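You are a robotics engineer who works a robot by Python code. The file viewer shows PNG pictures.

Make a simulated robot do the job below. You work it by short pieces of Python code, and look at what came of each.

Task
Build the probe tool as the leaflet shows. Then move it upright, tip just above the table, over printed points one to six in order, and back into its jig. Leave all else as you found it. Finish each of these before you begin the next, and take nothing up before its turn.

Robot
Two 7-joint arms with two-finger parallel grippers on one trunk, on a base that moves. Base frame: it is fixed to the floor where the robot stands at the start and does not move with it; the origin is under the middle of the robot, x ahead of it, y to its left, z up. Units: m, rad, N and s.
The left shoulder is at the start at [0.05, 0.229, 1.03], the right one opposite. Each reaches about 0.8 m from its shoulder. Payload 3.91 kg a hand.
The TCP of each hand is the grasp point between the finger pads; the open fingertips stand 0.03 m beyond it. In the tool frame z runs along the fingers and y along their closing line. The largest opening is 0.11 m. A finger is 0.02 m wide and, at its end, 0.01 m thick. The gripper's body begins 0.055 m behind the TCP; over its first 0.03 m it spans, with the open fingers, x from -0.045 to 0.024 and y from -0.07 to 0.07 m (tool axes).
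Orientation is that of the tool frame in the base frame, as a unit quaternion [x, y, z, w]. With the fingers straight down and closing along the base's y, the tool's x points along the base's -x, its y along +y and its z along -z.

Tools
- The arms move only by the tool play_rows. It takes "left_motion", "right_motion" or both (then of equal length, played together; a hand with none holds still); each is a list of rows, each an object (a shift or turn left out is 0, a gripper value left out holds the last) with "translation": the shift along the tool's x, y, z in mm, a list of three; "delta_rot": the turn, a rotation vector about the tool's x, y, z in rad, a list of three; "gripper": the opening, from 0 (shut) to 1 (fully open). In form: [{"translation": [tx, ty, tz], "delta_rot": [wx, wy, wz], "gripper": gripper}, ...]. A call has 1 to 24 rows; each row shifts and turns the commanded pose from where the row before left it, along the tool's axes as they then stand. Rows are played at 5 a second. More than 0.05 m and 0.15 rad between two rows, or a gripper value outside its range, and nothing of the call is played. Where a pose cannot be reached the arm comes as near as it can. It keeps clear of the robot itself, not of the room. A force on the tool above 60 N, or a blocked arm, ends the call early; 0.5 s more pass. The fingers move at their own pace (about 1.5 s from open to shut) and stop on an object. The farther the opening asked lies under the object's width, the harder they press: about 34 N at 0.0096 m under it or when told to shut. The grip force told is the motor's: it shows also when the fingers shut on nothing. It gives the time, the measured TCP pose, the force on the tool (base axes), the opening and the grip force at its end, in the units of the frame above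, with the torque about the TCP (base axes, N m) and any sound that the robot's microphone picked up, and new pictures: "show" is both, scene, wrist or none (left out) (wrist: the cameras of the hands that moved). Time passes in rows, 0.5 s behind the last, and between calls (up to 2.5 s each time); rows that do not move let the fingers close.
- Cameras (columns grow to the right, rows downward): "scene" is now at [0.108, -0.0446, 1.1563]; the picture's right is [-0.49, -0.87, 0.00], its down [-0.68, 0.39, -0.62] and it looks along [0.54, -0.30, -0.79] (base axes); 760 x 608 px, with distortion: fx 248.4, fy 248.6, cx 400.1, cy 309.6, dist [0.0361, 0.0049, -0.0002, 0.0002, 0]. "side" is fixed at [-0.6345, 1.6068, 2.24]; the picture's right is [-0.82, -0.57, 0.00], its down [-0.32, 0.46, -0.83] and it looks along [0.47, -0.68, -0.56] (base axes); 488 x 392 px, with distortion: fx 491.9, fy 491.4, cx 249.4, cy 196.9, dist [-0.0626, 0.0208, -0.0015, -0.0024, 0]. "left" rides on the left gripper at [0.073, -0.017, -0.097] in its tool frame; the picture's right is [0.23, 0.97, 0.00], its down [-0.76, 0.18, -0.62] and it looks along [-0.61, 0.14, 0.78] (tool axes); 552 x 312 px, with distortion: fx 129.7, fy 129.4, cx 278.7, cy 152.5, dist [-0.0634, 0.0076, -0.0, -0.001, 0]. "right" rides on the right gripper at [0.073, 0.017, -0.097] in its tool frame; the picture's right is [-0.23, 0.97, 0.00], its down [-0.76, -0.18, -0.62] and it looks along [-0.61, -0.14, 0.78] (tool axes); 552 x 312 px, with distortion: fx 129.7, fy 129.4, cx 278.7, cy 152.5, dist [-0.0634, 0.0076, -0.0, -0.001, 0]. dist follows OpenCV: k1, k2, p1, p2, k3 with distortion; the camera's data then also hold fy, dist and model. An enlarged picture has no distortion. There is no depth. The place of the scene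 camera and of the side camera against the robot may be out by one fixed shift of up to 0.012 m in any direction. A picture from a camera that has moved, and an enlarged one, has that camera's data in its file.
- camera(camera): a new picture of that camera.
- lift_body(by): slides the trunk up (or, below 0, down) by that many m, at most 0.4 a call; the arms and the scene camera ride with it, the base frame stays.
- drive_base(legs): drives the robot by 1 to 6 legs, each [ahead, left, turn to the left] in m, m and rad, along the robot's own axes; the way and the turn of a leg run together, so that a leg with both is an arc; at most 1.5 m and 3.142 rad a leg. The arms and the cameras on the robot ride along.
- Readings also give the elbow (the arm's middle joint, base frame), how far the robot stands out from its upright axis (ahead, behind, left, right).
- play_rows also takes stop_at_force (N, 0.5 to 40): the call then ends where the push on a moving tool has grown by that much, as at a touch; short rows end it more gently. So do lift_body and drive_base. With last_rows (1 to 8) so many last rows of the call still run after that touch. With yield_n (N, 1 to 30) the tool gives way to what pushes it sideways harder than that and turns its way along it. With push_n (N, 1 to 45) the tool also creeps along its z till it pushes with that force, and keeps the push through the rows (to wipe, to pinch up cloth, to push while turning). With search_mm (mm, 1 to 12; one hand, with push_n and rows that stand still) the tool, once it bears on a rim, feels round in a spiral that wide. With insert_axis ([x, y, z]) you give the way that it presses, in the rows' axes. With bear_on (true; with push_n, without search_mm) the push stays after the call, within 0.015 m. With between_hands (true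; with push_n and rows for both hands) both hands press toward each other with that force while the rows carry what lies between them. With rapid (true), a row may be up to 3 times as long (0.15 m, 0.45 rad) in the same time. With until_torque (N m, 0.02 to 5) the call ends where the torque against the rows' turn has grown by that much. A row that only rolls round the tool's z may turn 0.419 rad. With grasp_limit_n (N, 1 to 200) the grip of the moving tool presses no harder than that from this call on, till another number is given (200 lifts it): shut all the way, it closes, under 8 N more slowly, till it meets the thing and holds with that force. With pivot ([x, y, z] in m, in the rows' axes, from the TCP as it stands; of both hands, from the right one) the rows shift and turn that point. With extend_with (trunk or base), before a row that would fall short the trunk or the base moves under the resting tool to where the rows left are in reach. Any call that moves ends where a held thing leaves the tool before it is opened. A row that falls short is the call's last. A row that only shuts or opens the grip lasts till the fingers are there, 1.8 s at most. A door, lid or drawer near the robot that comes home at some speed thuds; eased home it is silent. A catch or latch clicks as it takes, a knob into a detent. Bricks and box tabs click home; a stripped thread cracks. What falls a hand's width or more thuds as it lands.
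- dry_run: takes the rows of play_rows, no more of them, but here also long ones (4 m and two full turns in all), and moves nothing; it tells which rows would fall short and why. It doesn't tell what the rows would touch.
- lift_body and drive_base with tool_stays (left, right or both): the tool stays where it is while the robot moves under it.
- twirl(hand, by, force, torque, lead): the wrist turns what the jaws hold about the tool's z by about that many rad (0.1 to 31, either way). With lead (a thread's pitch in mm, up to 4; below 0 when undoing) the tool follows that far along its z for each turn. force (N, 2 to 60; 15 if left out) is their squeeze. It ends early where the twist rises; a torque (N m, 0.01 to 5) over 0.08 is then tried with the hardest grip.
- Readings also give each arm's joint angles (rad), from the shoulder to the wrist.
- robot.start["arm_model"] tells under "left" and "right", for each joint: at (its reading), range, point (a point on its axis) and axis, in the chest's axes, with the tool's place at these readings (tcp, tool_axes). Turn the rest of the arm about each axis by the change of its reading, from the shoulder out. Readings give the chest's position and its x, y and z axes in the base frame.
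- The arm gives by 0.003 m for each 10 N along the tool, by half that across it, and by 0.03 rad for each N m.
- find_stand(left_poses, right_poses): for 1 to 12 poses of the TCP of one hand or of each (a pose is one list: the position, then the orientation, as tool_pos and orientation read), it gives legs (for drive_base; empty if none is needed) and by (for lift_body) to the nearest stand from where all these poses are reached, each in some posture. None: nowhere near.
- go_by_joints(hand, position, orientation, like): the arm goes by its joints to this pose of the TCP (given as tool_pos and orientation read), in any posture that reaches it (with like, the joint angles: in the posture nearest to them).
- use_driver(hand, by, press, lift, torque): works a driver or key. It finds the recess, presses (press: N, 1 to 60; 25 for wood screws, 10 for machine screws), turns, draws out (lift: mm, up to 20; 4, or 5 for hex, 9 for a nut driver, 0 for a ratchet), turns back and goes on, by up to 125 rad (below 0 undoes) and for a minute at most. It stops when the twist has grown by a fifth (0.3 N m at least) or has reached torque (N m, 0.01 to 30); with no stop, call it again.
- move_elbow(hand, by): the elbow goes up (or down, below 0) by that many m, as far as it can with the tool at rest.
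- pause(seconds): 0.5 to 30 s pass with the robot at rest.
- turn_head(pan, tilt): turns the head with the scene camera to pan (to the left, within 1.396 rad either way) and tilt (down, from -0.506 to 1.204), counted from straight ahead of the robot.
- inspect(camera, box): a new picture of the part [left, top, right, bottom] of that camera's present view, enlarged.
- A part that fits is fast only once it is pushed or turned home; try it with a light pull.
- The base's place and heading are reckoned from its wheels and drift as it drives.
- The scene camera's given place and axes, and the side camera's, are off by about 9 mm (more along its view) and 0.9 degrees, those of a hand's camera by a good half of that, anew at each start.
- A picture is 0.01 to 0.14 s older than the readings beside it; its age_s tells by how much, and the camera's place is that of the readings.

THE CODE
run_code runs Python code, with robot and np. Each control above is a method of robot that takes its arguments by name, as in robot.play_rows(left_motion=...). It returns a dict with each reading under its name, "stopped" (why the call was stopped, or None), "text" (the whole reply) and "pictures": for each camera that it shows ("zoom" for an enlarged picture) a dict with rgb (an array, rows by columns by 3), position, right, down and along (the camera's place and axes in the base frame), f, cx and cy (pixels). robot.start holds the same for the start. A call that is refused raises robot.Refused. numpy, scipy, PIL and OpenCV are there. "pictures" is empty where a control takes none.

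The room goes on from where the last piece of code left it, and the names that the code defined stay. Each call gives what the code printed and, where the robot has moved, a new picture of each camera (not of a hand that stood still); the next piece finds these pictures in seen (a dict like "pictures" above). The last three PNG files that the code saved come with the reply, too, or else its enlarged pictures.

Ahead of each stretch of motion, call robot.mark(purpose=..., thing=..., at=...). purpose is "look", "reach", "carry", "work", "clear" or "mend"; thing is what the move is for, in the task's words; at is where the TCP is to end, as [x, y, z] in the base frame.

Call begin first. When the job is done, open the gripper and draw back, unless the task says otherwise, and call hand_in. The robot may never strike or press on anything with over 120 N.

Request:
begin()

```text
The code runs in /workdir/runs/start0.
time: 0.0
left_tool_pos: [0.4731, 0.0344, 1.0001]
left_orientation: [0.0, 1.0, 0.0, 0.0]
left_force: [-0.1, 1.2, 0.3]
left_wrist_torque: [0.0, 0.01, 0.0]
left_grip_width: 0.11
left_gripper_force: 0.0
left_joint angles: [1.726, 0.253, -1.269, 1.4, -1.473, 1.93, -1.953]
left_elbow: [0.3486, 0.2906, 1.0812]
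right_tool_pos: [0.291, -0.2969, 0.6309]
right_orientation: [-0.001, 1.0, 0.0, 0.0]
right_force: [0.2, -0.4, -0.2]
right_wrist_torque: [-0.01, 0.01, 0.0]
right_grip_width: 0.1099
right_gripper_force: 0.1
right_joint angles: [-0.117, 0.911, -0.361, 2.147, 0.764, -1.578, 0.658]
right_elbow: [0.0453, -0.4686, 0.8327]
trunk travel left (down, up): [-0.25, 0.253]
robot x, y, heading: [-0.0016, 0.0009, -0.002]
stands out: [0.519, 0.295, 0.356, 0.544]
chest position: [0.0012, 0.0001, 1.03]
chest axes: [[1.0, 0.0, 0.0], [0.0, 1.0, 0.0], [0.0, 0.0, 1.0]]
head pan, tilt: [-0.517, 0.906]
at 0 s; pictures: scene, right, left, side
```

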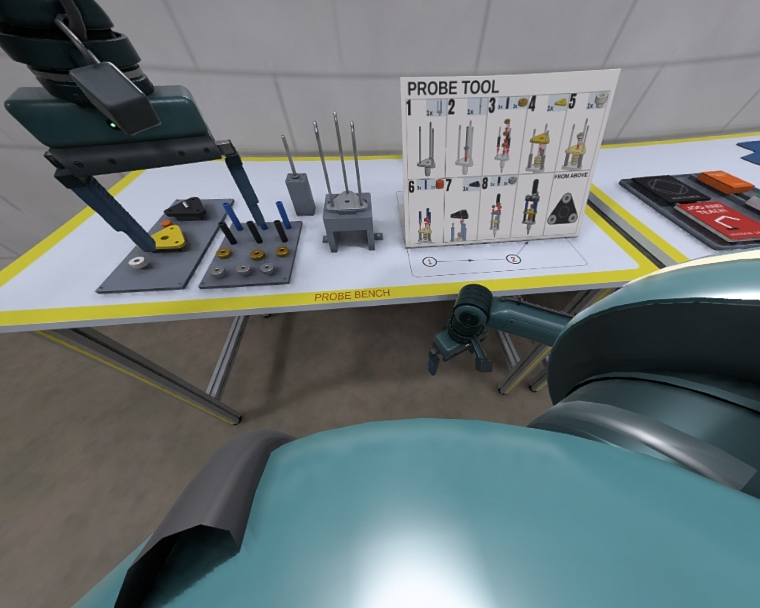

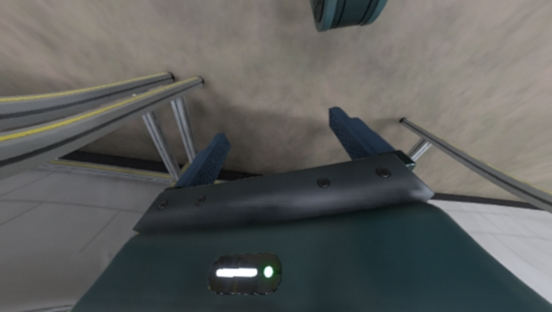

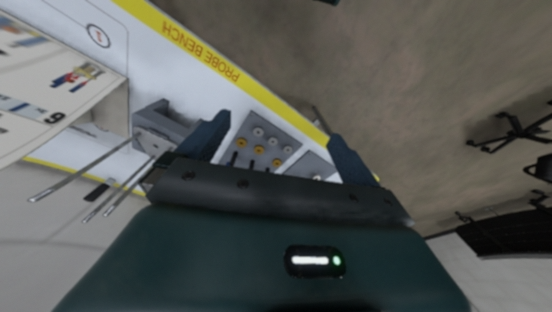

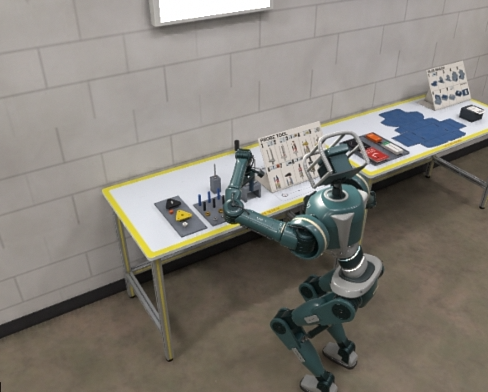

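```python
from PIL import Image
import cv2
def save(p,name,s=1):
    im=Image.fromarray(p['rgb'] if isinstance(p,dict) else p)
    if s!=1: im=im.resize((int(im.width*s),int(im.height*s)),Image.LANCZOS)
    im.save(name)
print(robot.start.keys())
print(robot.start['text'])
r=robot.inspect(camera='scene',box=[395,60,630,255])
print(r['text'])
z=r['pictures']['zoom']; print({k:(v if k!='rgb' else v.shape) for k,v in z.items()})
save(z,'a.png')
r=robot.inspect(camera='scene',box=[90,170,320,310])
save(r['pictures']['zoom'],'b.png')
r=robot.inspect(camera='scene',box=[265,100,405,260])
save(r['pictures']['zoom'],'c.png')
```

```text
dict_keys(['stopped', 'text', 'time', 'left_tool_pos', 'left_orientation', 'left_force', 'left_wrist_torque', 'left_grip_width', 'left_gripper_force', 'left_joint angles', 'left_elbow', 'right_tool_pos', 'right_orientation', 'right_force', 'right_wrist_torque', 'right_grip_width', 'right_gripper_force', 'right_joint angles', 'right_elbow', 'trunk travel left (down, up)', 'robot x, y, heading', 'stands out', 'chest position', 'chest axes', 'head pan, tilt', 'pictures', 'arm_model'])
time: 0.0
left_tool_pos: [0.4731, 0.0344, 1.0001]
left_orientation: [0.0, 1.0, 0.0, 0.0]
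left_force: [-0.1, 1.2, 0.3]
left_wrist_torque: [0.0, 0.01, 0.0]
left_grip_width: 0.11
left_gripper_force: 0.0
left_joint angles: [1.726, 0.253, -1.269, 1.4, -1.473, 1.93, -1.953]
left_elbow: [0.3486, 0.2906, 1.0812]
right_tool_pos: [0.291, -0.2969, 0.6309]
right_orientation: [-0.001, 1.0, 0.0, 0.0]
right_force: [0.2, -0.4, -0.2]
right_wrist_torque: [-0.01, 0.01, 0.0]
right_grip_width: 0.1099
right_gripper_force: 0.1
right_joint angles: [-0.117, 0.911, -0.361, 2.147, 0.764, -1.578, 0.658]
right_elbow: [0.0453, -0.4686, 0.8327]
trunk travel left (down, up): [-0.25, 0.253]
robot x, y, heading: [-0.0016, 0.0009, -0.002]
stands out: [0.519, 0.295, 0.356, 0.544]
chest position: [0.0012, 0.0001, 1.03]
chest axes: [[1.0, 0.0, 0.0], [0.0, 1.0, 0.0], [0.0, 0.0, 1.0]]
head pan, tilt: [-0.517, 0.906]
3.24 times; it has an f, cx and cy of its own
{'position': array([ 0.108 , -0.0446,  1.1563]), 'right': array([-0.4937, -0.8696,  0.    ]), 'down': array([-0.6848,  0.3888, -0.6164]), 'along': array([ 0.536 , -0.3043, -0.7874]), 'f': 804.2, 'cx': 28.4, 'cy': 777.3, 'age_s': 0.035, 'rgb': (607, 760, 3)}
at 0 s; pictures: a.png, b.png, c.png
```

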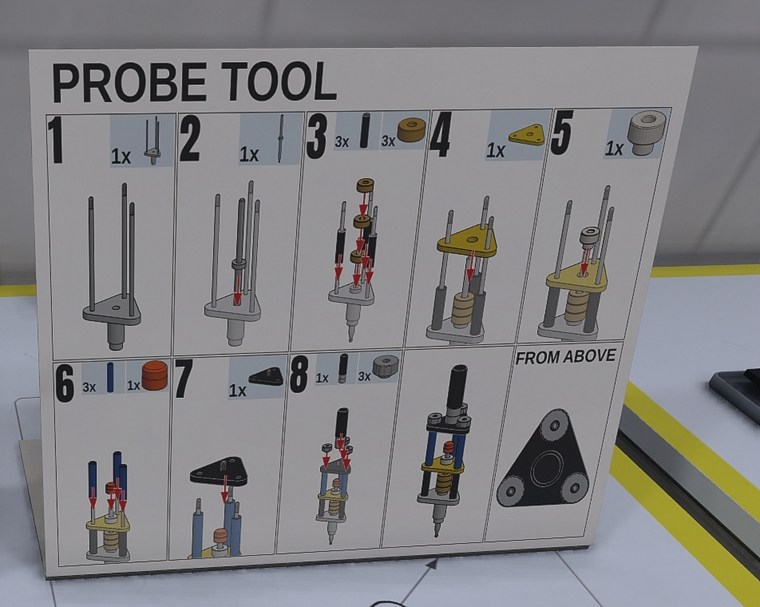

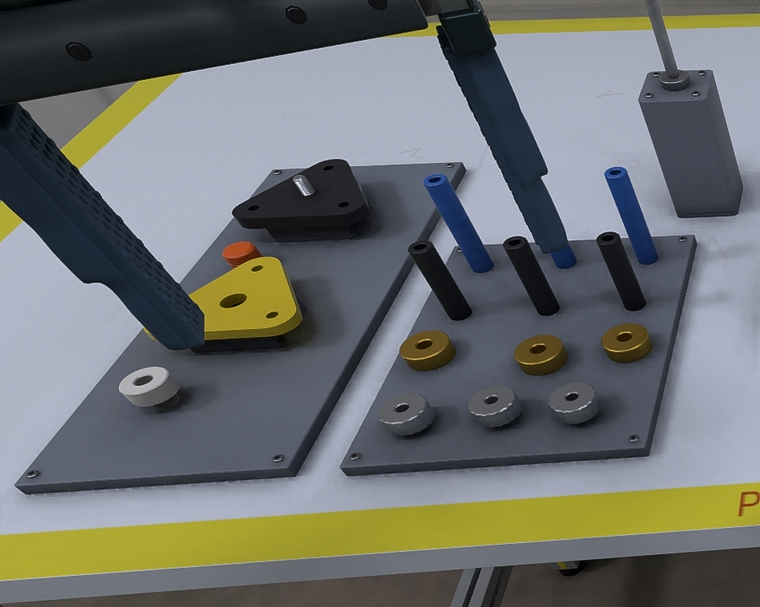

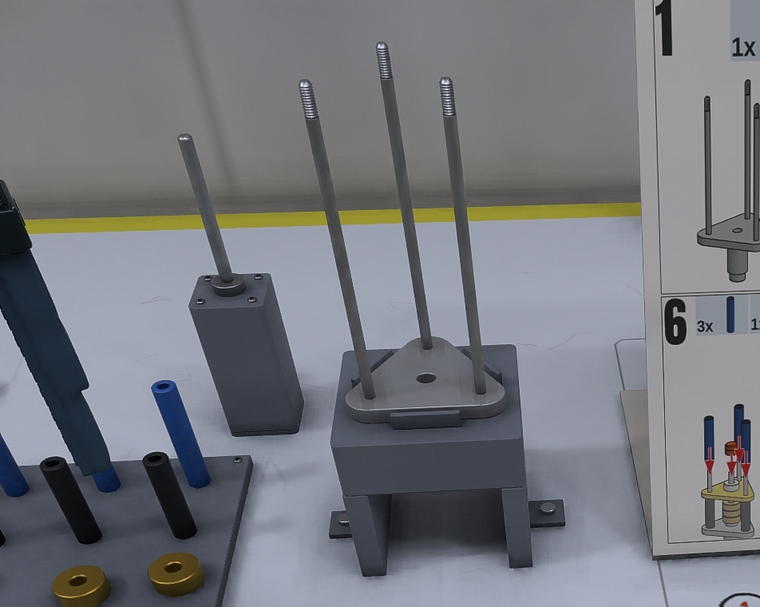

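```python
def zoom(cam,box,name=None):
    r=robot.inspect(camera=cam,box=box)
    z=r['pictures']['zoom']
    if name: save(z,name)
    return z
zoom('scene',[400,90,510,180],'a.png')
zoom('scene',[495,88,615,180],'b.png')
zoom('scene',[400,170,510,250],'c.png')
```

```text
at 0 s; pictures: a.png, b.png, c.png
```

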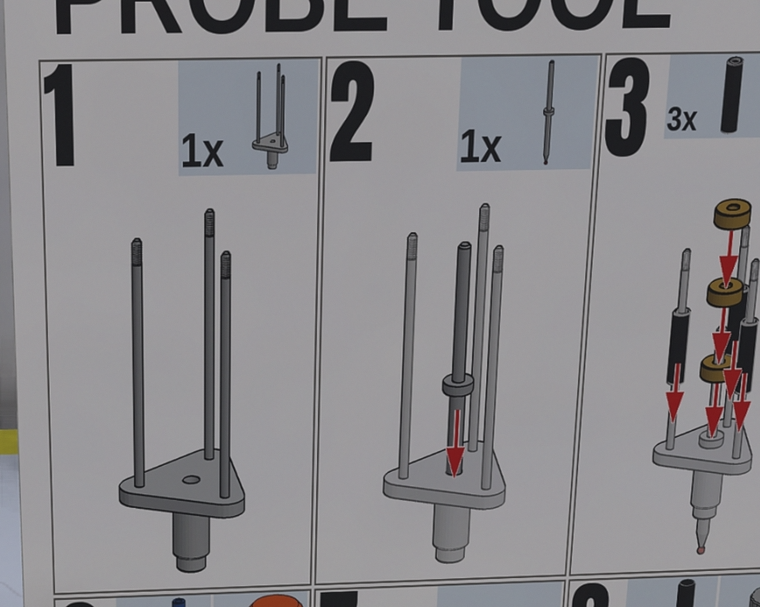

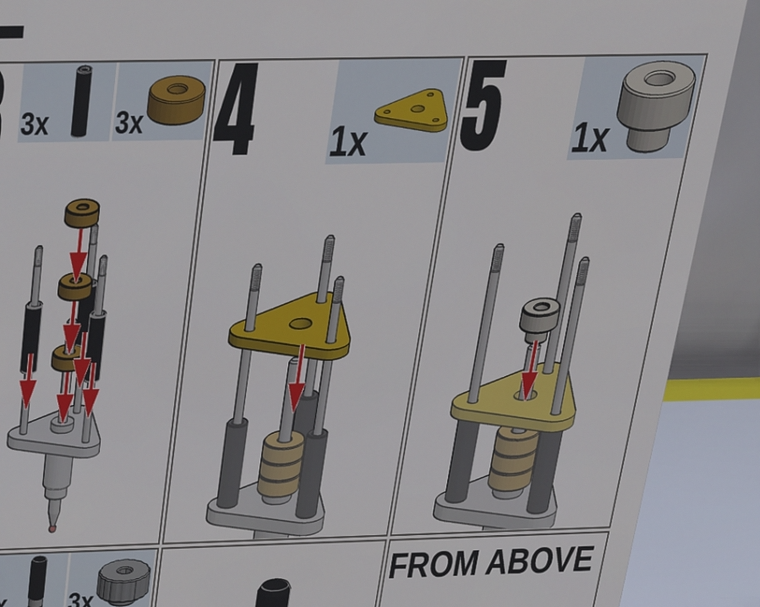

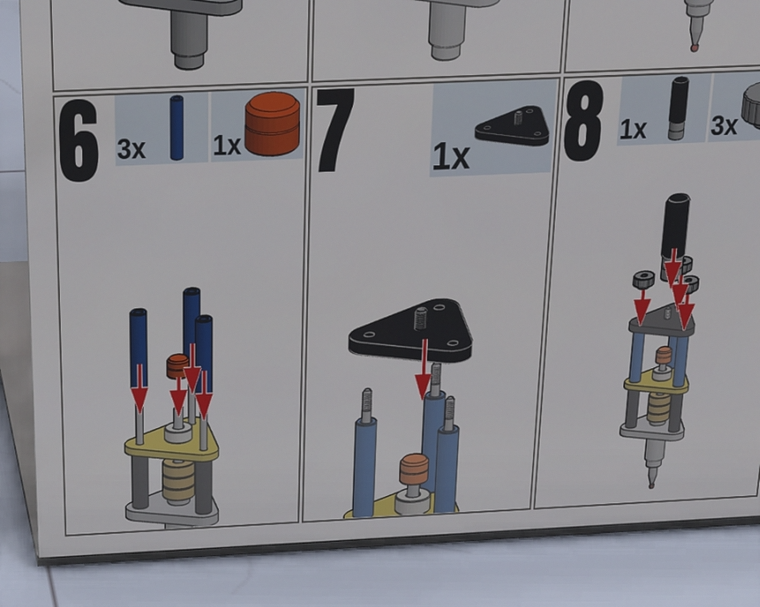

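```python
zoom('scene',[480,165,600,250],'a.png')
zoom('scene',[390,180,630,310],'b.png')
zoom('side',[140,110,340,260],'c.png')
```

```text
at 0 s; pictures: a.png, b.png, c.png
```

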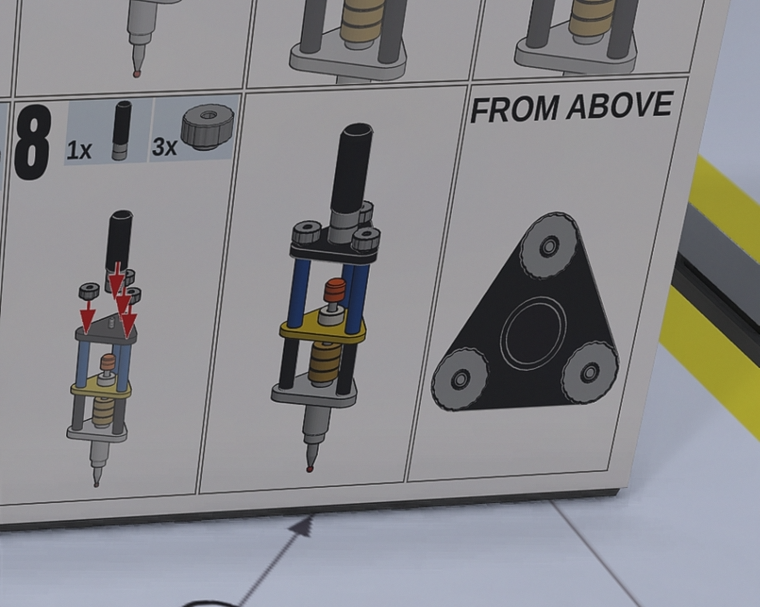

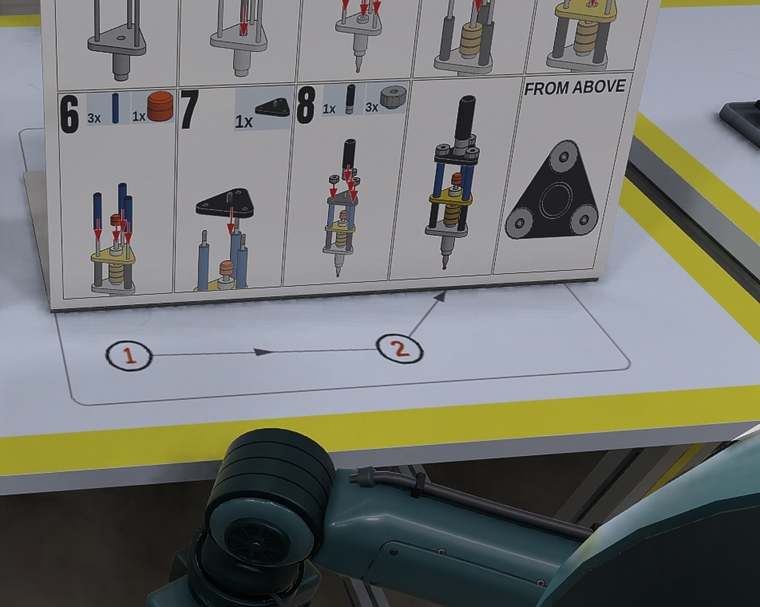

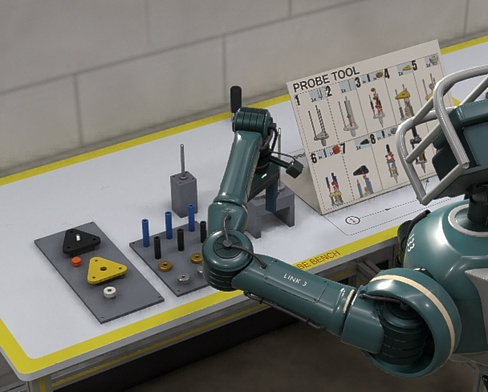

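```python
zoom('side',[190,125,270,200],'a.png')
zoom('left',[0,90,200,230],'b.png')
zoom('side',[90,130,250,270],'c.png')
import json
print(robot.start['arm_model'])
```

```text
{'left': {'at': [1.72561, 0.2522, -1.26868, 1.39958, -1.47376, 1.92964, -1.95372], 'range': [[-1.15192, 2.96706], [-0.40143, 2.56563], [-2.56563, 2.56563], [0.03491, 2.51327], [-2.86234, 2.86234], [-2.00713, 2.00713], [-3.00197, 3.00197]], 'point': [[0.05, 0.1646, 0.0], [0.05, 0.229, 0.0], [0.139, 0.2522, 0.0139], [0.3504, 0.2879, 0.0529], [0.4022, 0.2126, 0.0884], [0.4735, 0.0354, 0.1601], [0.4735, 0.0354, 0.1051]], 'axis': [[0.0, -1.0, 0.0], [-0.1541, 0.0, 0.9881], [-0.9568, -0.2496, -0.1492], [0.2205, -0.2881, -0.9319], [-0.3498, 0.8685, -0.3513], [0.9276, 0.3736, 0.0001], [-0.0001, 0.0, 1.0]], 'slides': [False, False, False, False, False, False, False], 'tcp': [0.4735, 0.0354, -0.0299], 'tool_axes': [[-1.0, 0.0, -0.0001], [0.0, 1.0, 0.0], [0.0001, 0.0, -1.0]]}, 'right': {'at': [-0.11676, 0.91141, -0.36181, 2.14675, 0.7648, -1.5783, 0.65764], 'range': [[-1.15192, 2.96706], [-0.40143, 2.56563], [-2.56563, 2.56563], [0.03491, 2.51327], [-2.86234, 2.86234], [-2.00713, 2.00713], [-3.00197, 3.00197]], 'point': [[0.05, -0.1646, 0.0], [0.05, -0.229, 0.0], [0.0434, -0.3025, -0.0566], [0.0458, -0.4697, -0.1964], [0.1303, -0.4218, -0.2101], [0.2915, -0.2969, -0.2087], [0.2915, -0.2969, -0.2637]], 'axis': [[0.0, -1.0, 0.0], [-0.9932, 0.0, 0.1165], [-0.0714, -0.7904, -0.6085], [0.4376, -0.573, 0.6929], [0.7906, 0.6123, 0.007], [0.6123, -0.7906, 0.0007], [0.0001, -0.0008, -1.0]], 'slides': [False, False, False, False, False, False, False], 'tcp': [0.2916, -0.297, -0.3987], 'tool_axes': [[-1.0, -0.0013, -0.0001], [-0.0013, 1.0, -0.0008], [0.0001, -0.0008, -1.0]]}}
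at 0 s; pictures: a.png, b.png, c.png
```

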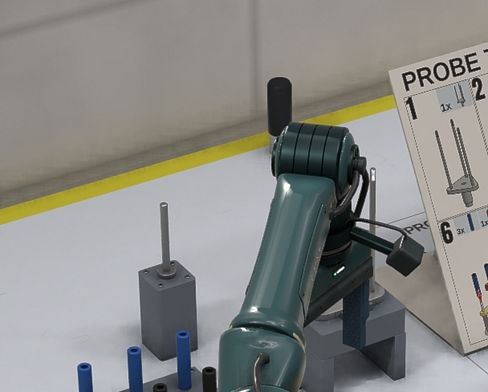

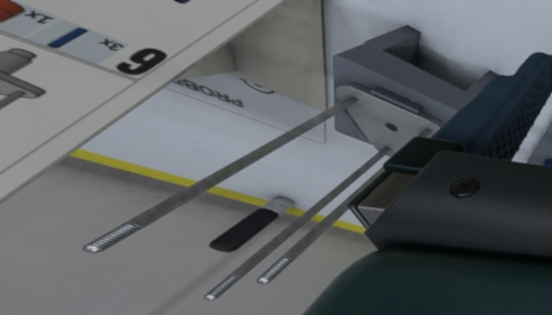

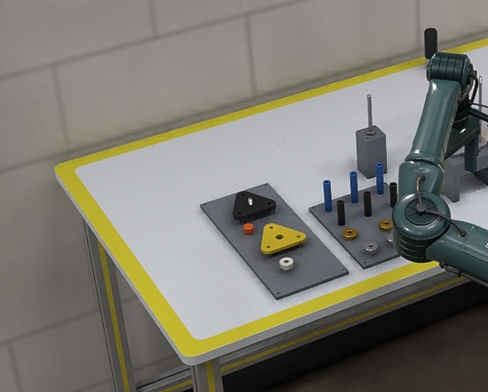

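```python
from scipy.spatial.transform import Rotation as Rot
np.set_printoptions(precision=4,suppress=True,linewidth=150)
for k,p in robot.start['pictures'].items(): print(k,{a:(b if a!='rgb' else b.shape) for a,b in p.items()})
def ray(p,u,v):
    f=p['f']; fy=p.get('fy',f)
    if p.get('dist') is not None:
        K=np.array([[f,0,p['cx']],[0,fy,p['cy']],[0,0,1.]])
        x,y=cv2.undistortPointsIter(np.array([[[u,v]]],float),K,np.array(p['dist'],float),None,None,(3,100,1e-10))[0,0]
    else:
        x=(u-p['cx'])/f; y=(v-p['cy'])/fy
    d=np.array(p['right'])*x+np.array(p['down'])*y+np.array(p['along'])
    return np.array(p['position'],float),d/np.linalg.norm(d)
def proj(p,X):
    X=np.atleast_2d(np.array(X,float))-np.array(p['position'])
    c=np.stack([X@np.array(p['right']),X@np.array(p['down']),X@np.array(p['along'])],1)
    f=p['f']; fy=p.get('fy',f)
    K=np.array([[f,0,p['cx']],[0,fy,p['cy']],[0,0,1.]])
    d=np.array(p['dist'],float) if p.get('dist') is not None else np.zeros(5)
    uv=cv2.projectPoints(c,np.zeros(3),np.zeros(3),K,d)[0][:,0]
    return uv if len(uv)>1 else uv[0]
def onz(p,u,v,z):
    o,d=ray(p,u,v); return o+d*(z-o[2])/d[2]
def tri(*obs):
    A=np.zeros((3,3));b=np.zeros(3);rs=[]
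    for p,u,v in obs:
        o,d=ray(p,u,v);M=np.eye(3)-np.outer(d,d);A+=M;b+=M@o;rs.append((o,M))
    X=np.linalg.solve(A,b)
    return X,[round(float(np.linalg.norm(M@(X-o))),4) for o,M in rs]
S0=robot.start['pictures']
zA=zoom('scene',[90,170,320,310]); zS=zoom('side',[90,130,250,270]); zS2=zoom('side',[190,125,270,200]); zC=zoom('scene',[265,100,405,260]); zL=zoom('left',[0,90,200,230])
print('white',tri((zA,146,380),(zS,286,261)))
print('orange',tri((zA,239,249),(zS,248,227)))
print('yellow',tri((zA,233,300),(zS,280,237)))
print('tray FL',tri((zA,16,486),(zS,276,297)))
print('tray FR',tri((zA,296,469),(zS,349,271)))
print('tray BR',tri((zA,466,163),(zS,267,183)))
print('probe top',tri((zC,185,136),(zS2,164,204)))
print('probe collar',tri((zC,227,283),(zS2,168,268)))
print('handle top',tri((zL,220,244),(zS2,279,83)))
print('rod R',tri((zC,446,79),(zS2,373,170),(zL,85,248)))
```

```text
scene {'position': array([ 0.108 , -0.0446,  1.1563]), 'right': array([-0.4937, -0.8696,  0.    ]), 'down': array([-0.6848,  0.3888, -0.6164]), 'along': array([ 0.536 , -0.3043, -0.7874]), 'f': 248.4, 'cx': 400.1, 'cy': 309.6, 'fy': 248.6, 'dist': array([ 0.0361,  0.0049, -0.0002,  0.0002,  0.    ]), 'model': 'radial', 'age_s': 0.035, 'rgb': (608, 760, 3)}
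right {'position': array([ 0.2187, -0.2819,  0.7294]), 'right': array([ 0.2252,  0.9743, -0.0002]), 'down': array([ 0.7618, -0.1759,  0.6235]), 'along': array([ 0.6075, -0.1405, -0.7818]), 'f': 129.7, 'cx': 278.7, 'cy': 152.5, 'fy': 129.4, 'dist': array([-0.0634,  0.0076, -0.    , -0.001 ,  0.    ]), 'model': 'radial', 'age_s': 0.05, 'rgb': (312, 552, 3)}
left {'position': array([0.4004, 0.0183, 1.0964]), 'right': array([-0.2269,  0.9739,  0.0003]), 'down': array([0.7605, 0.177 , 0.6248]), 'along': array([ 0.6085,  0.142 , -0.7808]), 'f': 129.7, 'cx': 278.7, 'cy': 152.5, 'fy': 129.4, 'dist': array([-0.0634,  0.0076, -0.    , -0.001 ,  0.    ]), 'model': 'radial', 'age_s': 0.032, 'rgb': (312, 552, 3)}
side {'position': array([-0.6345,  1.6068,  2.24  ]), 'right': array([-0.8246, -0.5657,  0.    ]), 'down': array([-0.3187,  0.4646, -0.8262]), 'along': array([ 0.4674, -0.6813, -0.5634]), 'f': 491.9, 'cx': 249.4, 'cy': 196.9, 'fy': 491.4, 'dist': array([-0.0626,  0.0208, -0.0015, -0.0024,  0.    ]), 'model': 'radial', 'age_s': 0.042, 'rgb': (392, 488, 3)}
white (array([0.7024, 0.2185, 0.8007]), [0.012, 0.012])
orange (array([0.8311, 0.1729, 0.7966]), [0.0141, 0.0141])
yellow (array([0.7555, 0.172 , 0.804 ]), [0.0133, 0.0133])
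tray FL (array([0.666 , 0.2897, 0.7833]), [0.0115, 0.0115])
tray FR (array([0.613 , 0.1576, 0.7773]), [0.011, 0.011])
tray BR (array([0.9149, 0.026 , 0.7789]), [0.0141, 0.0141])
probe top (array([ 0.7755, -0.1304,  0.9441]), [0.0138, 0.0138])
probe collar (array([ 0.7759, -0.1298,  0.8662]), [0.0116, 0.0116])
handle top (array([ 0.8519, -0.4538,  0.9096]), [0.0151, 0.0151])
rod R (array([ 0.567, -0.206,  1.021]), [0.0102, 0.0204, 0.0145])
at 0 s; pictures: 016_zoom.png, 017_zoom.png, 018_zoom.png
```

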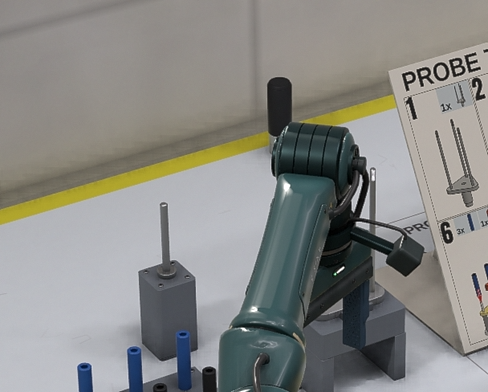

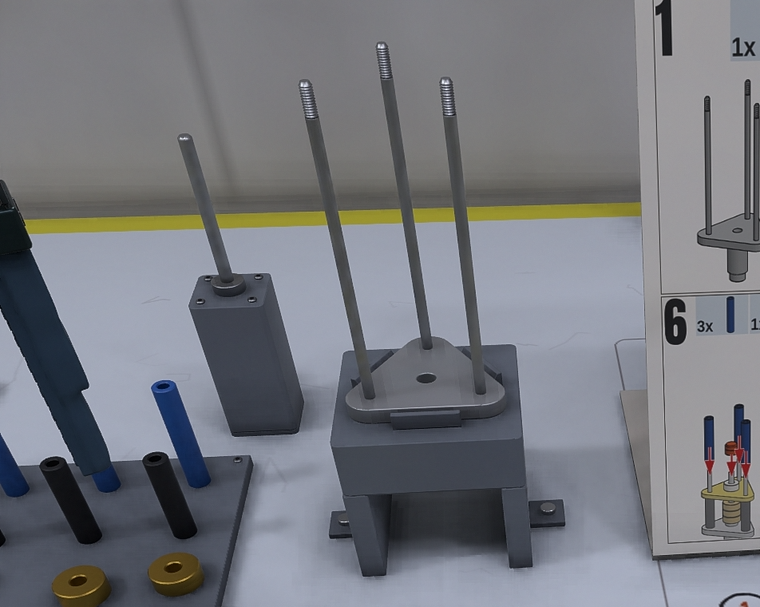

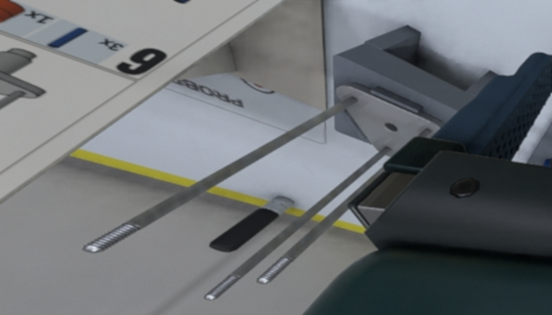

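```python
print('rodR',tri((zC,446,79),(zL,85,248)))
print('rodB',tri((zC,381,43),(zL,208,297)))
print('rodL',tri((zC,305,81),(zL,260,280)))
print('rodR foot',tri((zC,480,391),(zL,353,99)))
print('rodB foot',tri((zC,427,346),(zL,388,149)))
print('hole',tri((zC,426,378),(zL,391,128)))
print('jig foot',tri((zC,532,566),(zL,407,26)))
sc=S0['scene']
for zt in (0.75,0.77):
  print(zt)
  for n,(u,v) in dict(edgeL=(0,326),edgeM=(350,305),edgeR=(640,283),cornerR=(680,268),backL=(130,164),backM=(390,153),p1=(430,261),p2=(513,259),leafL=(405,248),leafR=(578,237),trayFL=(96,292),jigfoot=(331,251),jigfootR=(375,249)).items():
    print(n,onz(sc,u,v,zt))
save(S0['left'],'a.png',2)
zoom('left',[0,0,276,156],'b.png');
zoom('left',[200,90,360,200],'c.png');
```

```text
rodR (array([ 0.576 , -0.2198,  1.0261]), [0.0061, 0.0061])
rodB (array([ 0.6379, -0.2138,  1.0254]), [0.0058, 0.0058])
rodL (array([ 0.6053, -0.1679,  1.0247]), [0.0053, 0.0053])
rodR foot (array([ 0.5768, -0.2189,  0.8844]), [0.0039, 0.0039])
rodB foot (array([ 0.6398, -0.2137,  0.8822]), [0.0038, 0.0038])
hole (array([ 0.6085, -0.2004,  0.8815]), [0.0039, 0.0039])
jig foot (array([ 0.5377, -0.2229,  0.7926]), [0.0033, 0.0033])
0.75
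edgeL [0.7081 0.4448 0.75  ]
edgeM [ 0.4473 -0.116   0.75  ]
edgeR [ 0.1902 -0.6929  0.75  ]
cornerR [ 0.1759 -0.8105  0.75  ]
backL [1.4027 0.2962 0.75  ]
backM [ 1.0923 -0.5571  0.75  ]
p1 [ 0.4797 -0.3397  0.75  ]
p2 [ 0.3848 -0.519   0.75  ]
leafL [ 0.553  -0.3117  0.75  ]
leafR [ 0.3644 -0.7252  0.75  ]
trayFL [0.7361 0.324  0.75  ]
jigfoot [ 0.6347 -0.1424  0.75  ]
jigfootR [ 0.5874 -0.2429  0.75  ]
0.77
edgeL [0.6786 0.4207 0.77  ]
edgeM [ 0.4306 -0.1125  0.77  ]
edgeR [ 0.1862 -0.661   0.77  ]
cornerR [ 0.1726 -0.7728  0.77  ]
backL [1.3389 0.2795 0.77  ]
backM [ 1.0438 -0.5319  0.77  ]
p1 [ 0.4614 -0.3252  0.77  ]
p2 [ 0.3712 -0.4956  0.77  ]
leafL [ 0.5311 -0.2986  0.77  ]
leafR [ 0.3517 -0.6917  0.77  ]
trayFL [0.7051 0.3059 0.77  ]
jigfoot [ 0.6088 -0.1376  0.77  ]
jigfootR [ 0.5638 -0.2331  0.77  ]
at 0 s; pictures: a.png, b.png, c.png
```

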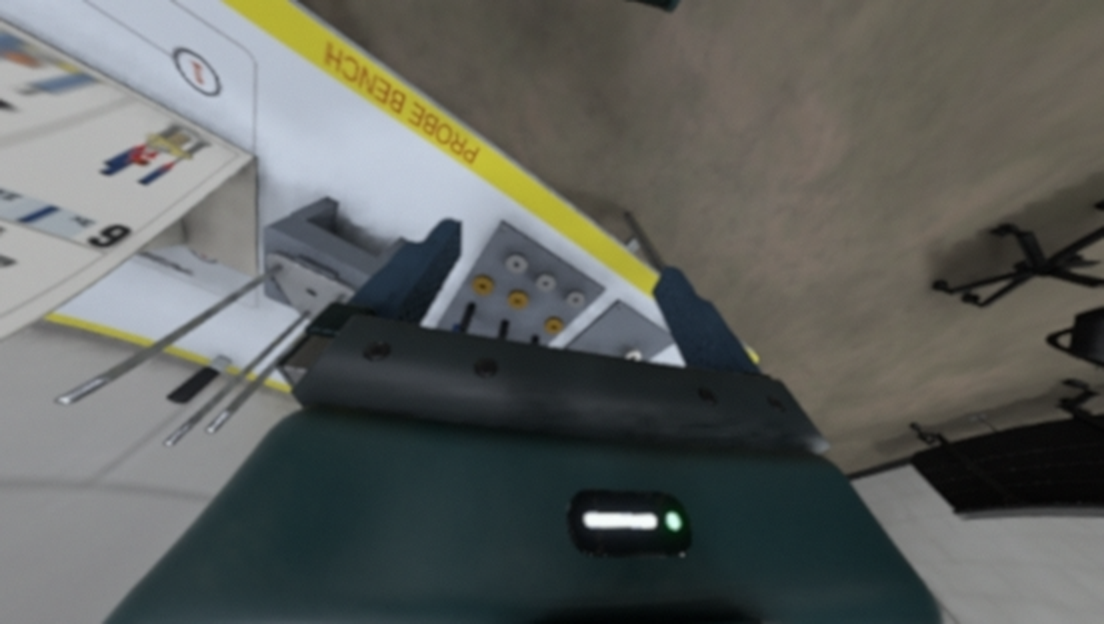

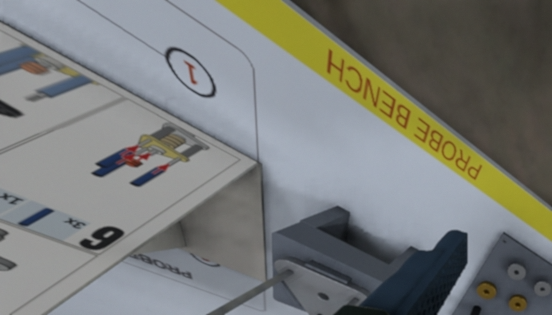

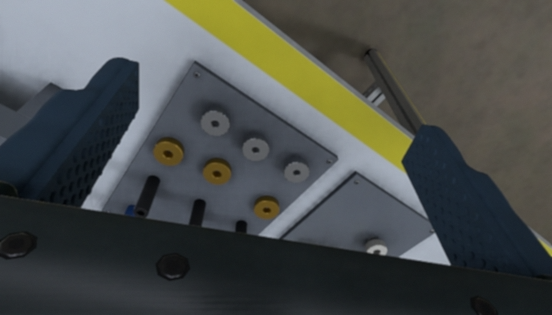

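```python
zb=zoom('side',[200,150,440,392],'a.png')
zh=zoom('left',[70,165,140,215],'b.png')
zt=zoom('scene',[150,280,620,440],'c.png')
```

```text
at 0 s; pictures: a.png, b.png, c.png
```

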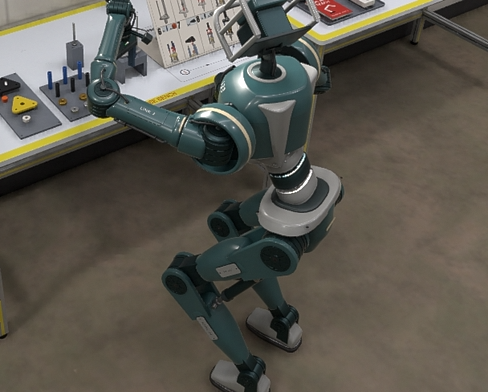

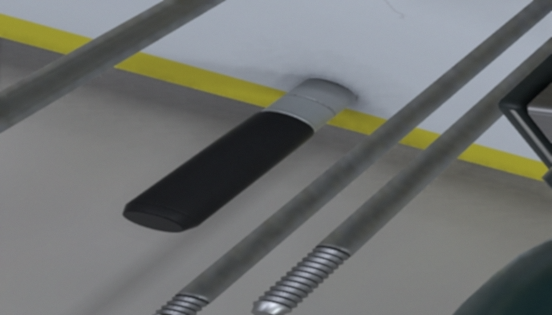

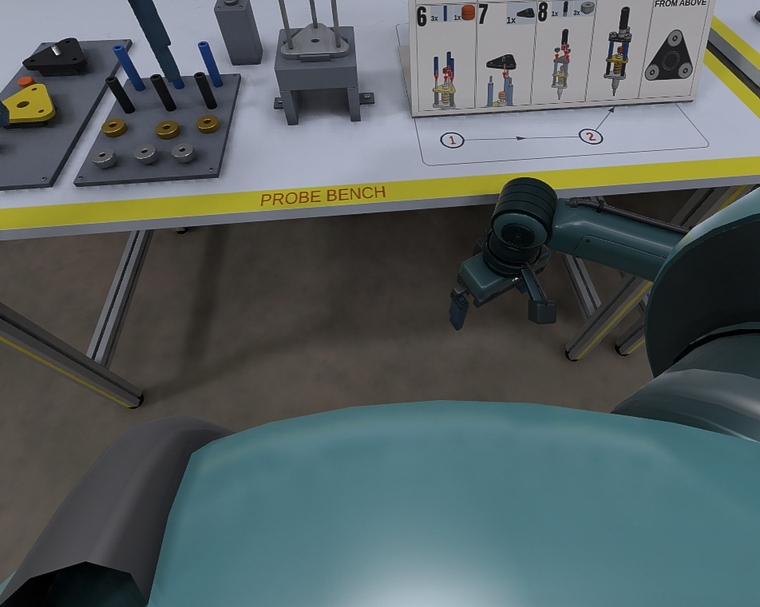

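```python
for zt in (0.77,0.785,0.8): print(onz(zh,322,95,zt))
print(tri((zh,155,218),(zS2,279,83)))
AM=robot.start['arm_model']
def fk(hand,q,full=False):
    m=AM[hand]; R=np.eye(3); t=np.zeros(3); pts=[];axs=[]
    for i in range(7):
        p=R@np.array(m['point'][i])+t; a=R@np.array(m['axis'][i]); a/=np.linalg.norm(a)
        pts.append(p);axs.append(a)
        Ri=Rot.from_rotvec(a*(q[i]-m['at'][i])).as_matrix()
        R=Ri@R; t=Ri@(t-p)+p
    P=R@np.array(m['tcp'])+t; Rt=R@np.array(m['tool_axes']).T
    return (P,Rt,np.array(pts),np.array(axs)) if full else (P,Rt)
from scipy.optimize import least_squares
def ik(hand,P,R,q0):
    rg=np.array(AM[hand]['range']); q0=np.clip(q0,rg[:,0]+.02,rg[:,1]-.02)
    def f(q):
        p,r=fk(hand,q)
        return np.r_[(p-P)*100,Rot.from_matrix(r@R.T).as_rotvec()*20,(q-q0)*0.02]
    s=least_squares(f,q0,bounds=(rg[:,0]+.01,rg[:,1]-.01))
    return s.x,np.linalg.norm(s.fun[:3])/100,np.linalg.norm(s.fun[3:6])/20
def Rdown(yaw,tilt=0.,roll=0.):
    # yaw 0: fingers down, closing along base y, camera toward the robot; tilt>0 points the fingers forward
    return (Rot.from_euler('z',yaw)*Rot.from_euler('y',-tilt)*Rot.from_euler('x',roll)*Rot.from_quat([0,1,0,0])).as_matrix()
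print(Rdown(0,0.5))
th=-0.427
A=np.array([np.cos(th),np.sin(th),0]);L=np.array([-np.sin(th),np.cos(th),0]);J0=np.array([0.607,-0.2,0])
def tf(X): X=np.array(X)-J0; return np.array([X@A,X@L,X[2]])
for n,(u,v,z) in dict(white=(146,380,.81),orange=(239,249,.81),yellow=(233,300,.815),black=(305,195,.815),blueL=(436,180,.85),blueR=(616,173,.85),blkL=(420,246,.84),brL=(427,345,.802),nutL=(404,408,.805),nutR=(573,398,.805)).items():
    print(n,tf(onz(zA,u,v,z)))
print('probe',tf(onz(zC,227,283,.875)))
print('handle',tf(onz(zh,322,95,.785)))
for n,(u,v) in dict(edgeL=(0,326),edgeM=(350,305),edgeR=(640,283),cornerR=(680,268),backL=(130,164),backM=(390,153),p1=(430,261),p2=(513,259),leafL=(405,248),leafR=(578,237)).items(): print(n,tf(onz(sc,u,v,.785)))
print('leaf top L',[ (z,tf(onz(sc,401,77,z))) for z in (1.0,1.03,1.06)])
print('leaf top R',[ (z,tf(onz(sc,620,69,z))) for z in (1.0,1.03,1.06)])
```

```text
[ 0.9764 -0.6047  0.77  ]
[ 0.95   -0.5761  0.785 ]
[ 0.9235 -0.5475  0.8   ]
(array([ 0.8456, -0.4436,  0.9156]), [0.0142, 0.0142])
[[-0.8776  0.      0.4794]
 [ 0.      1.      0.    ]
 [-0.4794  0.     -0.8776]]
white [-0.0789  0.4203  0.81  ]
orange [0.0544 0.428  0.81  ]
yellow [-0.0114  0.3987  0.815 ]
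black [0.1114 0.4051 0.815 ]
blueL [0.058  0.2793 0.85  ]
blueR [0.0564 0.164  0.85  ]
blkL [-0.0019  0.2749  0.84  ]
brL [-0.0503  0.275   0.802 ]
nutL [-0.1111  0.2664  0.805 ]
nutR [-0.1112  0.1714  0.805 ]
probe [0.1324 0.1314 0.875 ]
handle [ 0.4679 -0.2003  0.785 ]
edgeL [-0.2046  0.569   0.785 ]
edgeM [-0.2093  0.0038  0.785 ]
edgeR [-0.2048 -0.5733  0.785 ]
cornerR [-0.1722 -0.6766  0.785 ]
backL [0.4294 0.7083 0.785 ]
backM [ 0.4941 -0.119   0.785 ]
p1 [-0.0977 -0.17    0.785 ]
p2 [-0.1088 -0.355   0.785 ]
leafL [-0.0473 -0.119   0.785 ]
leafR [-0.0477 -0.5343  0.785 ]
leaf top L [(1.0, array([ 0.3836, -0.1483,  1.    ])), (1.03, array([ 0.2105, -0.1324,  1.03  ])), (1.06, array([ 0.0373, -0.1164,  1.06  ]))]
leaf top R [(1.0, array([ 0.3386, -0.7127,  1.    ])), (1.03, array([ 0.1741, -0.5884,  1.03  ])), (1.06, array([ 0.0096, -0.4641,  1.06  ]))]
at 0 s; pictures: none, as the robot has not moved
```

```python
def test(ra,rl,dz,poses,hand='left',q0=None):
    q=np.array(AM[hand]['at']) if q0 is None else q0; rg=np.array(AM[hand]['range'])
    for n,(a,l,z,yaw,*tl) in poses.items():
        P=np.array([a-ra,l-rl,z-1.03-dz])
        q,ep,er=ik(hand,P,Rdown(yaw,*tl),q)
        p,R,pts,_=fk(hand,q,True)
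        print(f'  {n:8s} ep {ep:.4f} er {er:.3f} margin {np.min(np.minimum(q-rg[:,0],rg[:,1]-q)):.2f}',q.round(2),'elb',pts[3].round(2))
poses=dict(probeUp=(.132,.131,1.13,0),probe=(.132,.131,.96,0),jigUp=(0,0,1.14,0),jig=(0,0,.98,0),blk=(0,.275,.85,0),nut=(-.11,.17,.83,0),yel=(-.01,.4,.835,0),white=(-.08,.42,.83,0),black=(.11,.405,.835,0),jig30=(0,0,1.06,.52),jigm30=(0,0,1.06,-.52),jigm90=(0,0,1.06,-1.57))
for ra,rl,dz in [(-.47,0.02,.12),(-.47,0.02,.16),(-.49,0.04,.12)]:
    print(ra,rl,dz); test(ra,rl,dz,poses)
def rows_from(P0,R0,path):
    rows=[];P=np.array(P0,float);R=R0
    for Pn,Rn,g in path:
        row={'translation':[float(x) for x in R.T@(np.array(Pn)-P)*1000],'delta_rot':[float(x) for x in Rot.from_matrix(R.T@Rn).as_rotvec()]}
        if g is not None: row['gripper']=float(np.clip(g,0,1))
        rows.append(row);P=np.array(Pn,float);R=Rn
    return rows
st=robot.start
Pr=np.array(st['right_tool_pos']);Rr=Rot.from_quat(st['right_orientation']).as_matrix()
print(robot.dry_run(right_motion=rows_from(Pr,Rr,[([.25,-.28,.64],Rr,None),([.23,-.275,.72],Rr,None)]))['text'])
```

```text
-0.47 0.02 0.12
  probeUp  ep 0.0000 er 0.000 margin 0.11 [ 1.8   0.12 -1.37  0.67 -1.6   1.89 -2.58] elb [0.35 0.25 0.08]
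  probe    ep 0.0000 er 0.000 margin 0.38 [ 1.51  0.24 -1.44  0.92 -1.68  1.63 -2.47] elb [ 0.36  0.28 -0.01]
  jigUp    ep 0.0000 er 0.000 margin 0.09 [ 1.8   0.08 -1.3   1.24 -1.44  1.91 -1.94] elb [0.35 0.24 0.08]
  jig      ep 0.0000 er 0.000 margin 0.34 [ 1.54  0.16 -1.46  1.42 -1.62  1.67 -1.88] elb [ 0.36  0.26 -0.01]
  blk      ep 0.0000 er 0.000 margin 0.62 [ 1.33  0.89 -1.58  1.69 -1.75  1.39 -2.32] elb [ 0.25  0.46 -0.05]
  nut      ep 0.0000 er 0.000 margin 0.44 [ 1.23  0.78 -1.63  2.07 -1.93  1.43 -1.81] elb [ 0.27  0.43 -0.08]
  yel      ep 0.0000 er 0.000 margin 0.35 [ 1.26  1.12 -1.55  1.6  -1.72  1.32 -2.65] elb [ 0.2   0.5  -0.05]
  white    ep 0.0000 er 0.000 margin 0.39 [ 1.21  1.34 -1.58  1.84 -1.75  1.25 -2.61] elb [ 0.14  0.53 -0.03]
  black    ep 0.0000 er 0.000 margin 0.04 [ 1.32  0.72 -1.52  0.9  -1.65  1.36 -2.96] elb [ 0.29  0.42 -0.06]
  jig30    ep 0.0000 er 0.000 margin 0.29 [ 1.74  0.14 -1.48  1.37 -1.43  1.71 -1.38] elb [0.35 0.25 0.05]
  jigm30   ep 0.0000 er 0.000 margin 0.27 [ 1.72  0.14 -1.45  1.37 -1.45  1.74 -2.42] elb [0.36 0.25 0.05]
  jigm90   ep 0.0375 er 0.311 margin 0.01 [ 1.7   0.19 -1.43  1.63 -1.57  1.71 -2.99] elb [0.36 0.27 0.04]
-0.47 0.02 0.16
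  probeUp  ep 0.0000 er 0.000 margin 0.17 [ 1.73  0.17 -1.38  0.78 -1.62  1.84 -2.52] elb [0.35 0.26 0.05]
  probe    ep 0.0000 er 0.000 margin 0.45 [ 1.45  0.23 -1.46  0.91 -1.71  1.56 -2.47] elb [ 0.35  0.28 -0.03]
  jigUp    ep 0.0000 er 0.000 margin 0.15 [ 1.73  0.11 -1.33  1.31 -1.48  1.86 -1.91] elb [0.36 0.24 0.05]
  jig      ep 0.0000 er 0.000 margin 0.40 [ 1.47  0.16 -1.5   1.42 -1.68  1.61 -1.89] elb [ 0.36  0.26 -0.03]
  blk      ep 0.0000 er 0.000 margin 0.67 [ 1.27  0.86 -1.62  1.63 -1.79  1.3  -2.33] elb [ 0.26  0.45 -0.07]
  nut      ep 0.0000 er 0.000 margin 0.51 [ 1.16  0.76 -1.67  2.   -2.02  1.36 -1.83] elb [ 0.27  0.43 -0.1 ]
  yel      ep 0.0000 er 0.000 margin 0.34 [ 1.19  1.08 -1.57  1.53 -1.75  1.23 -2.66] elb [ 0.2   0.49 -0.06]
  white    ep 0.0000 er 0.000 margin 0.39 [ 1.13  1.29 -1.6   1.77 -1.79  1.16 -2.61] elb [ 0.14  0.52 -0.05]
  black    ep 0.0003 er 0.003 margin 0.01 [ 1.29  0.67 -1.63  0.81 -1.57  1.25 -2.99] elb [ 0.29  0.41 -0.07]
  jig30    ep 0.0000 er 0.000 margin 0.41 [ 1.74  0.16 -1.6   1.4  -1.41  1.59 -1.38] elb [0.36 0.26 0.05]
  jigm30   ep 0.0000 er 0.000 margin 0.39 [ 1.71  0.16 -1.57  1.4  -1.44  1.62 -2.41] elb [0.36 0.26 0.04]
  jigm90   ep 0.0338 er 0.304 margin 0.01 [ 1.74  0.2  -1.6   1.67 -1.57  1.54 -2.99] elb [0.35 0.27 0.05]
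-0.49 0.04 0.12
  probeUp  ep 0.0006 er 0.003 margin 0.10 [ 1.85 -0.16 -1.43  0.13 -1.62  1.85 -2.84] elb [0.34 0.16 0.09]
  probe    ep 0.0118 er 0.056 margin 0.01 [ 1.57 -0.21 -1.46  0.04 -1.68  1.63 -2.88] elb [0.35 0.14 0.  ]
  jigUp    ep 0.0000 er 0.000 margin 0.10 [ 1.81 -0.01 -1.31  1.06 -1.48  1.91 -2.02] elb [0.35 0.21 0.08]
  jig      ep 0.0000 er 0.000 margin 0.34 [ 1.54  0.07 -1.46  1.26 -1.63  1.67 -1.95] elb [ 0.36  0.23 -0.01]
  blk      ep 0.0000 er 0.000 margin 0.60 [ 1.32  0.8  -1.57  1.6  -1.75  1.4  -2.32] elb [ 0.27  0.44 -0.06]
  nut      ep 0.0000 er 0.000 margin 0.53 [ 1.23  0.69 -1.61  1.98 -1.91  1.44 -1.83] elb [ 0.29  0.41 -0.08]
  yel      ep 0.0000 er 0.000 margin 0.37 [ 1.26  1.04 -1.53  1.54 -1.72  1.34 -2.63] elb [ 0.22  0.49 -0.05]
  white    ep 0.0000 er 0.000 margin 0.43 [ 1.21  1.25 -1.56  1.8  -1.76  1.28 -2.57] elb [ 0.16  0.52 -0.04]
  black    ep 0.0000 er 0.000 margin 0.02 [ 1.32  0.62 -1.5   0.77 -1.66  1.37 -2.98] elb [ 0.31  0.39 -0.06]
  jig30    ep 0.0000 er 0.000 margin 0.27 [ 1.72  0.05 -1.45  1.2  -1.48  1.74 -1.45] elb [0.36 0.22 0.05]
  jigm30   ep 0.0000 er 0.000 margin 0.25 [ 1.71  0.05 -1.43  1.2  -1.5   1.75 -2.49] elb [0.36 0.22 0.04]
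  jigm90   ep 0.0411 er 0.352 margin 0.01 [ 1.74  0.14 -1.49  1.55 -1.57  1.63 -2.99] elb [0.35 0.25 0.06]
right hand would fall short: row 2 (row 2: joint 4 at its end (1 is at the shoulder); short by 0.007 m and 0.0 rad; the last pose is in reach with the trunk moved by 0.05 m; with extend_with the robot looks for a place from which the rows are in reach)
at 0 s; pictures: scene, side
```

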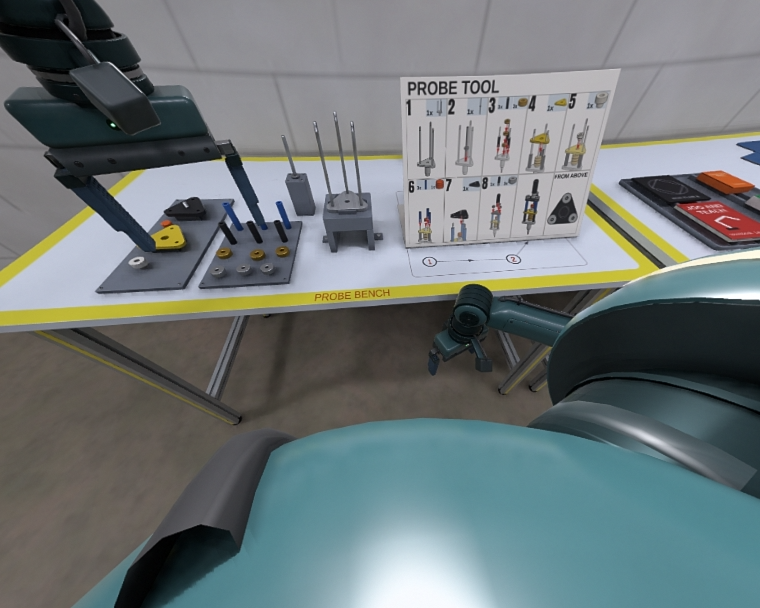

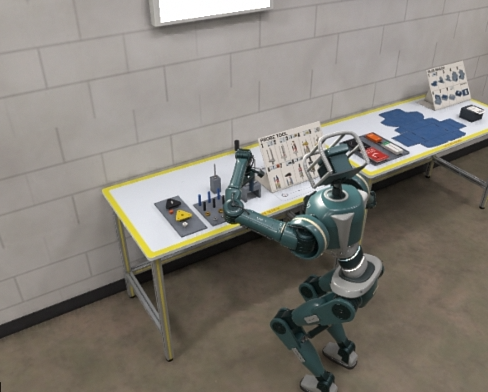

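```python
lf=S0['left']
for z in (.77,.785,.80):
    print(z,tf(onz(lf,325,137,z)),tf(onz(lf,150,2,z)),tf(onz(lf,98.5,35.5,z)),tf(onz(sc,430,261,z)))
print(tri((lf,98.5,35.5),(sc,430,261)))
print(robot.dry_run(right_motion=rows_from(Pr,Rr,[([.26,-.26,.64],Rr,None),([.245,-.235,.71],Rr,None)]))['text'])
```

```text
0.77 [-0.2021  0.3455  0.77  ] [-0.2048 -0.1181  0.77  ] [-0.0906 -0.1997  0.77  ] [-0.0807 -0.1743  0.77  ]
0.785 [-0.2056  0.3348  0.785 ] [-0.2082 -0.1075  0.785 ] [-0.0992 -0.1853  0.785 ] [-0.0977 -0.17    0.785 ]
0.8 [-0.2091  0.3241  0.8   ] [-0.2115 -0.0969  0.8   ] [-0.1079 -0.171   0.8   ] [-0.1147 -0.1658  0.8   ]
(array([ 0.4369, -0.3069,  0.7999]), [0.0029, 0.0029])
every row is in reach
at 0 s; pictures: scene, side
```

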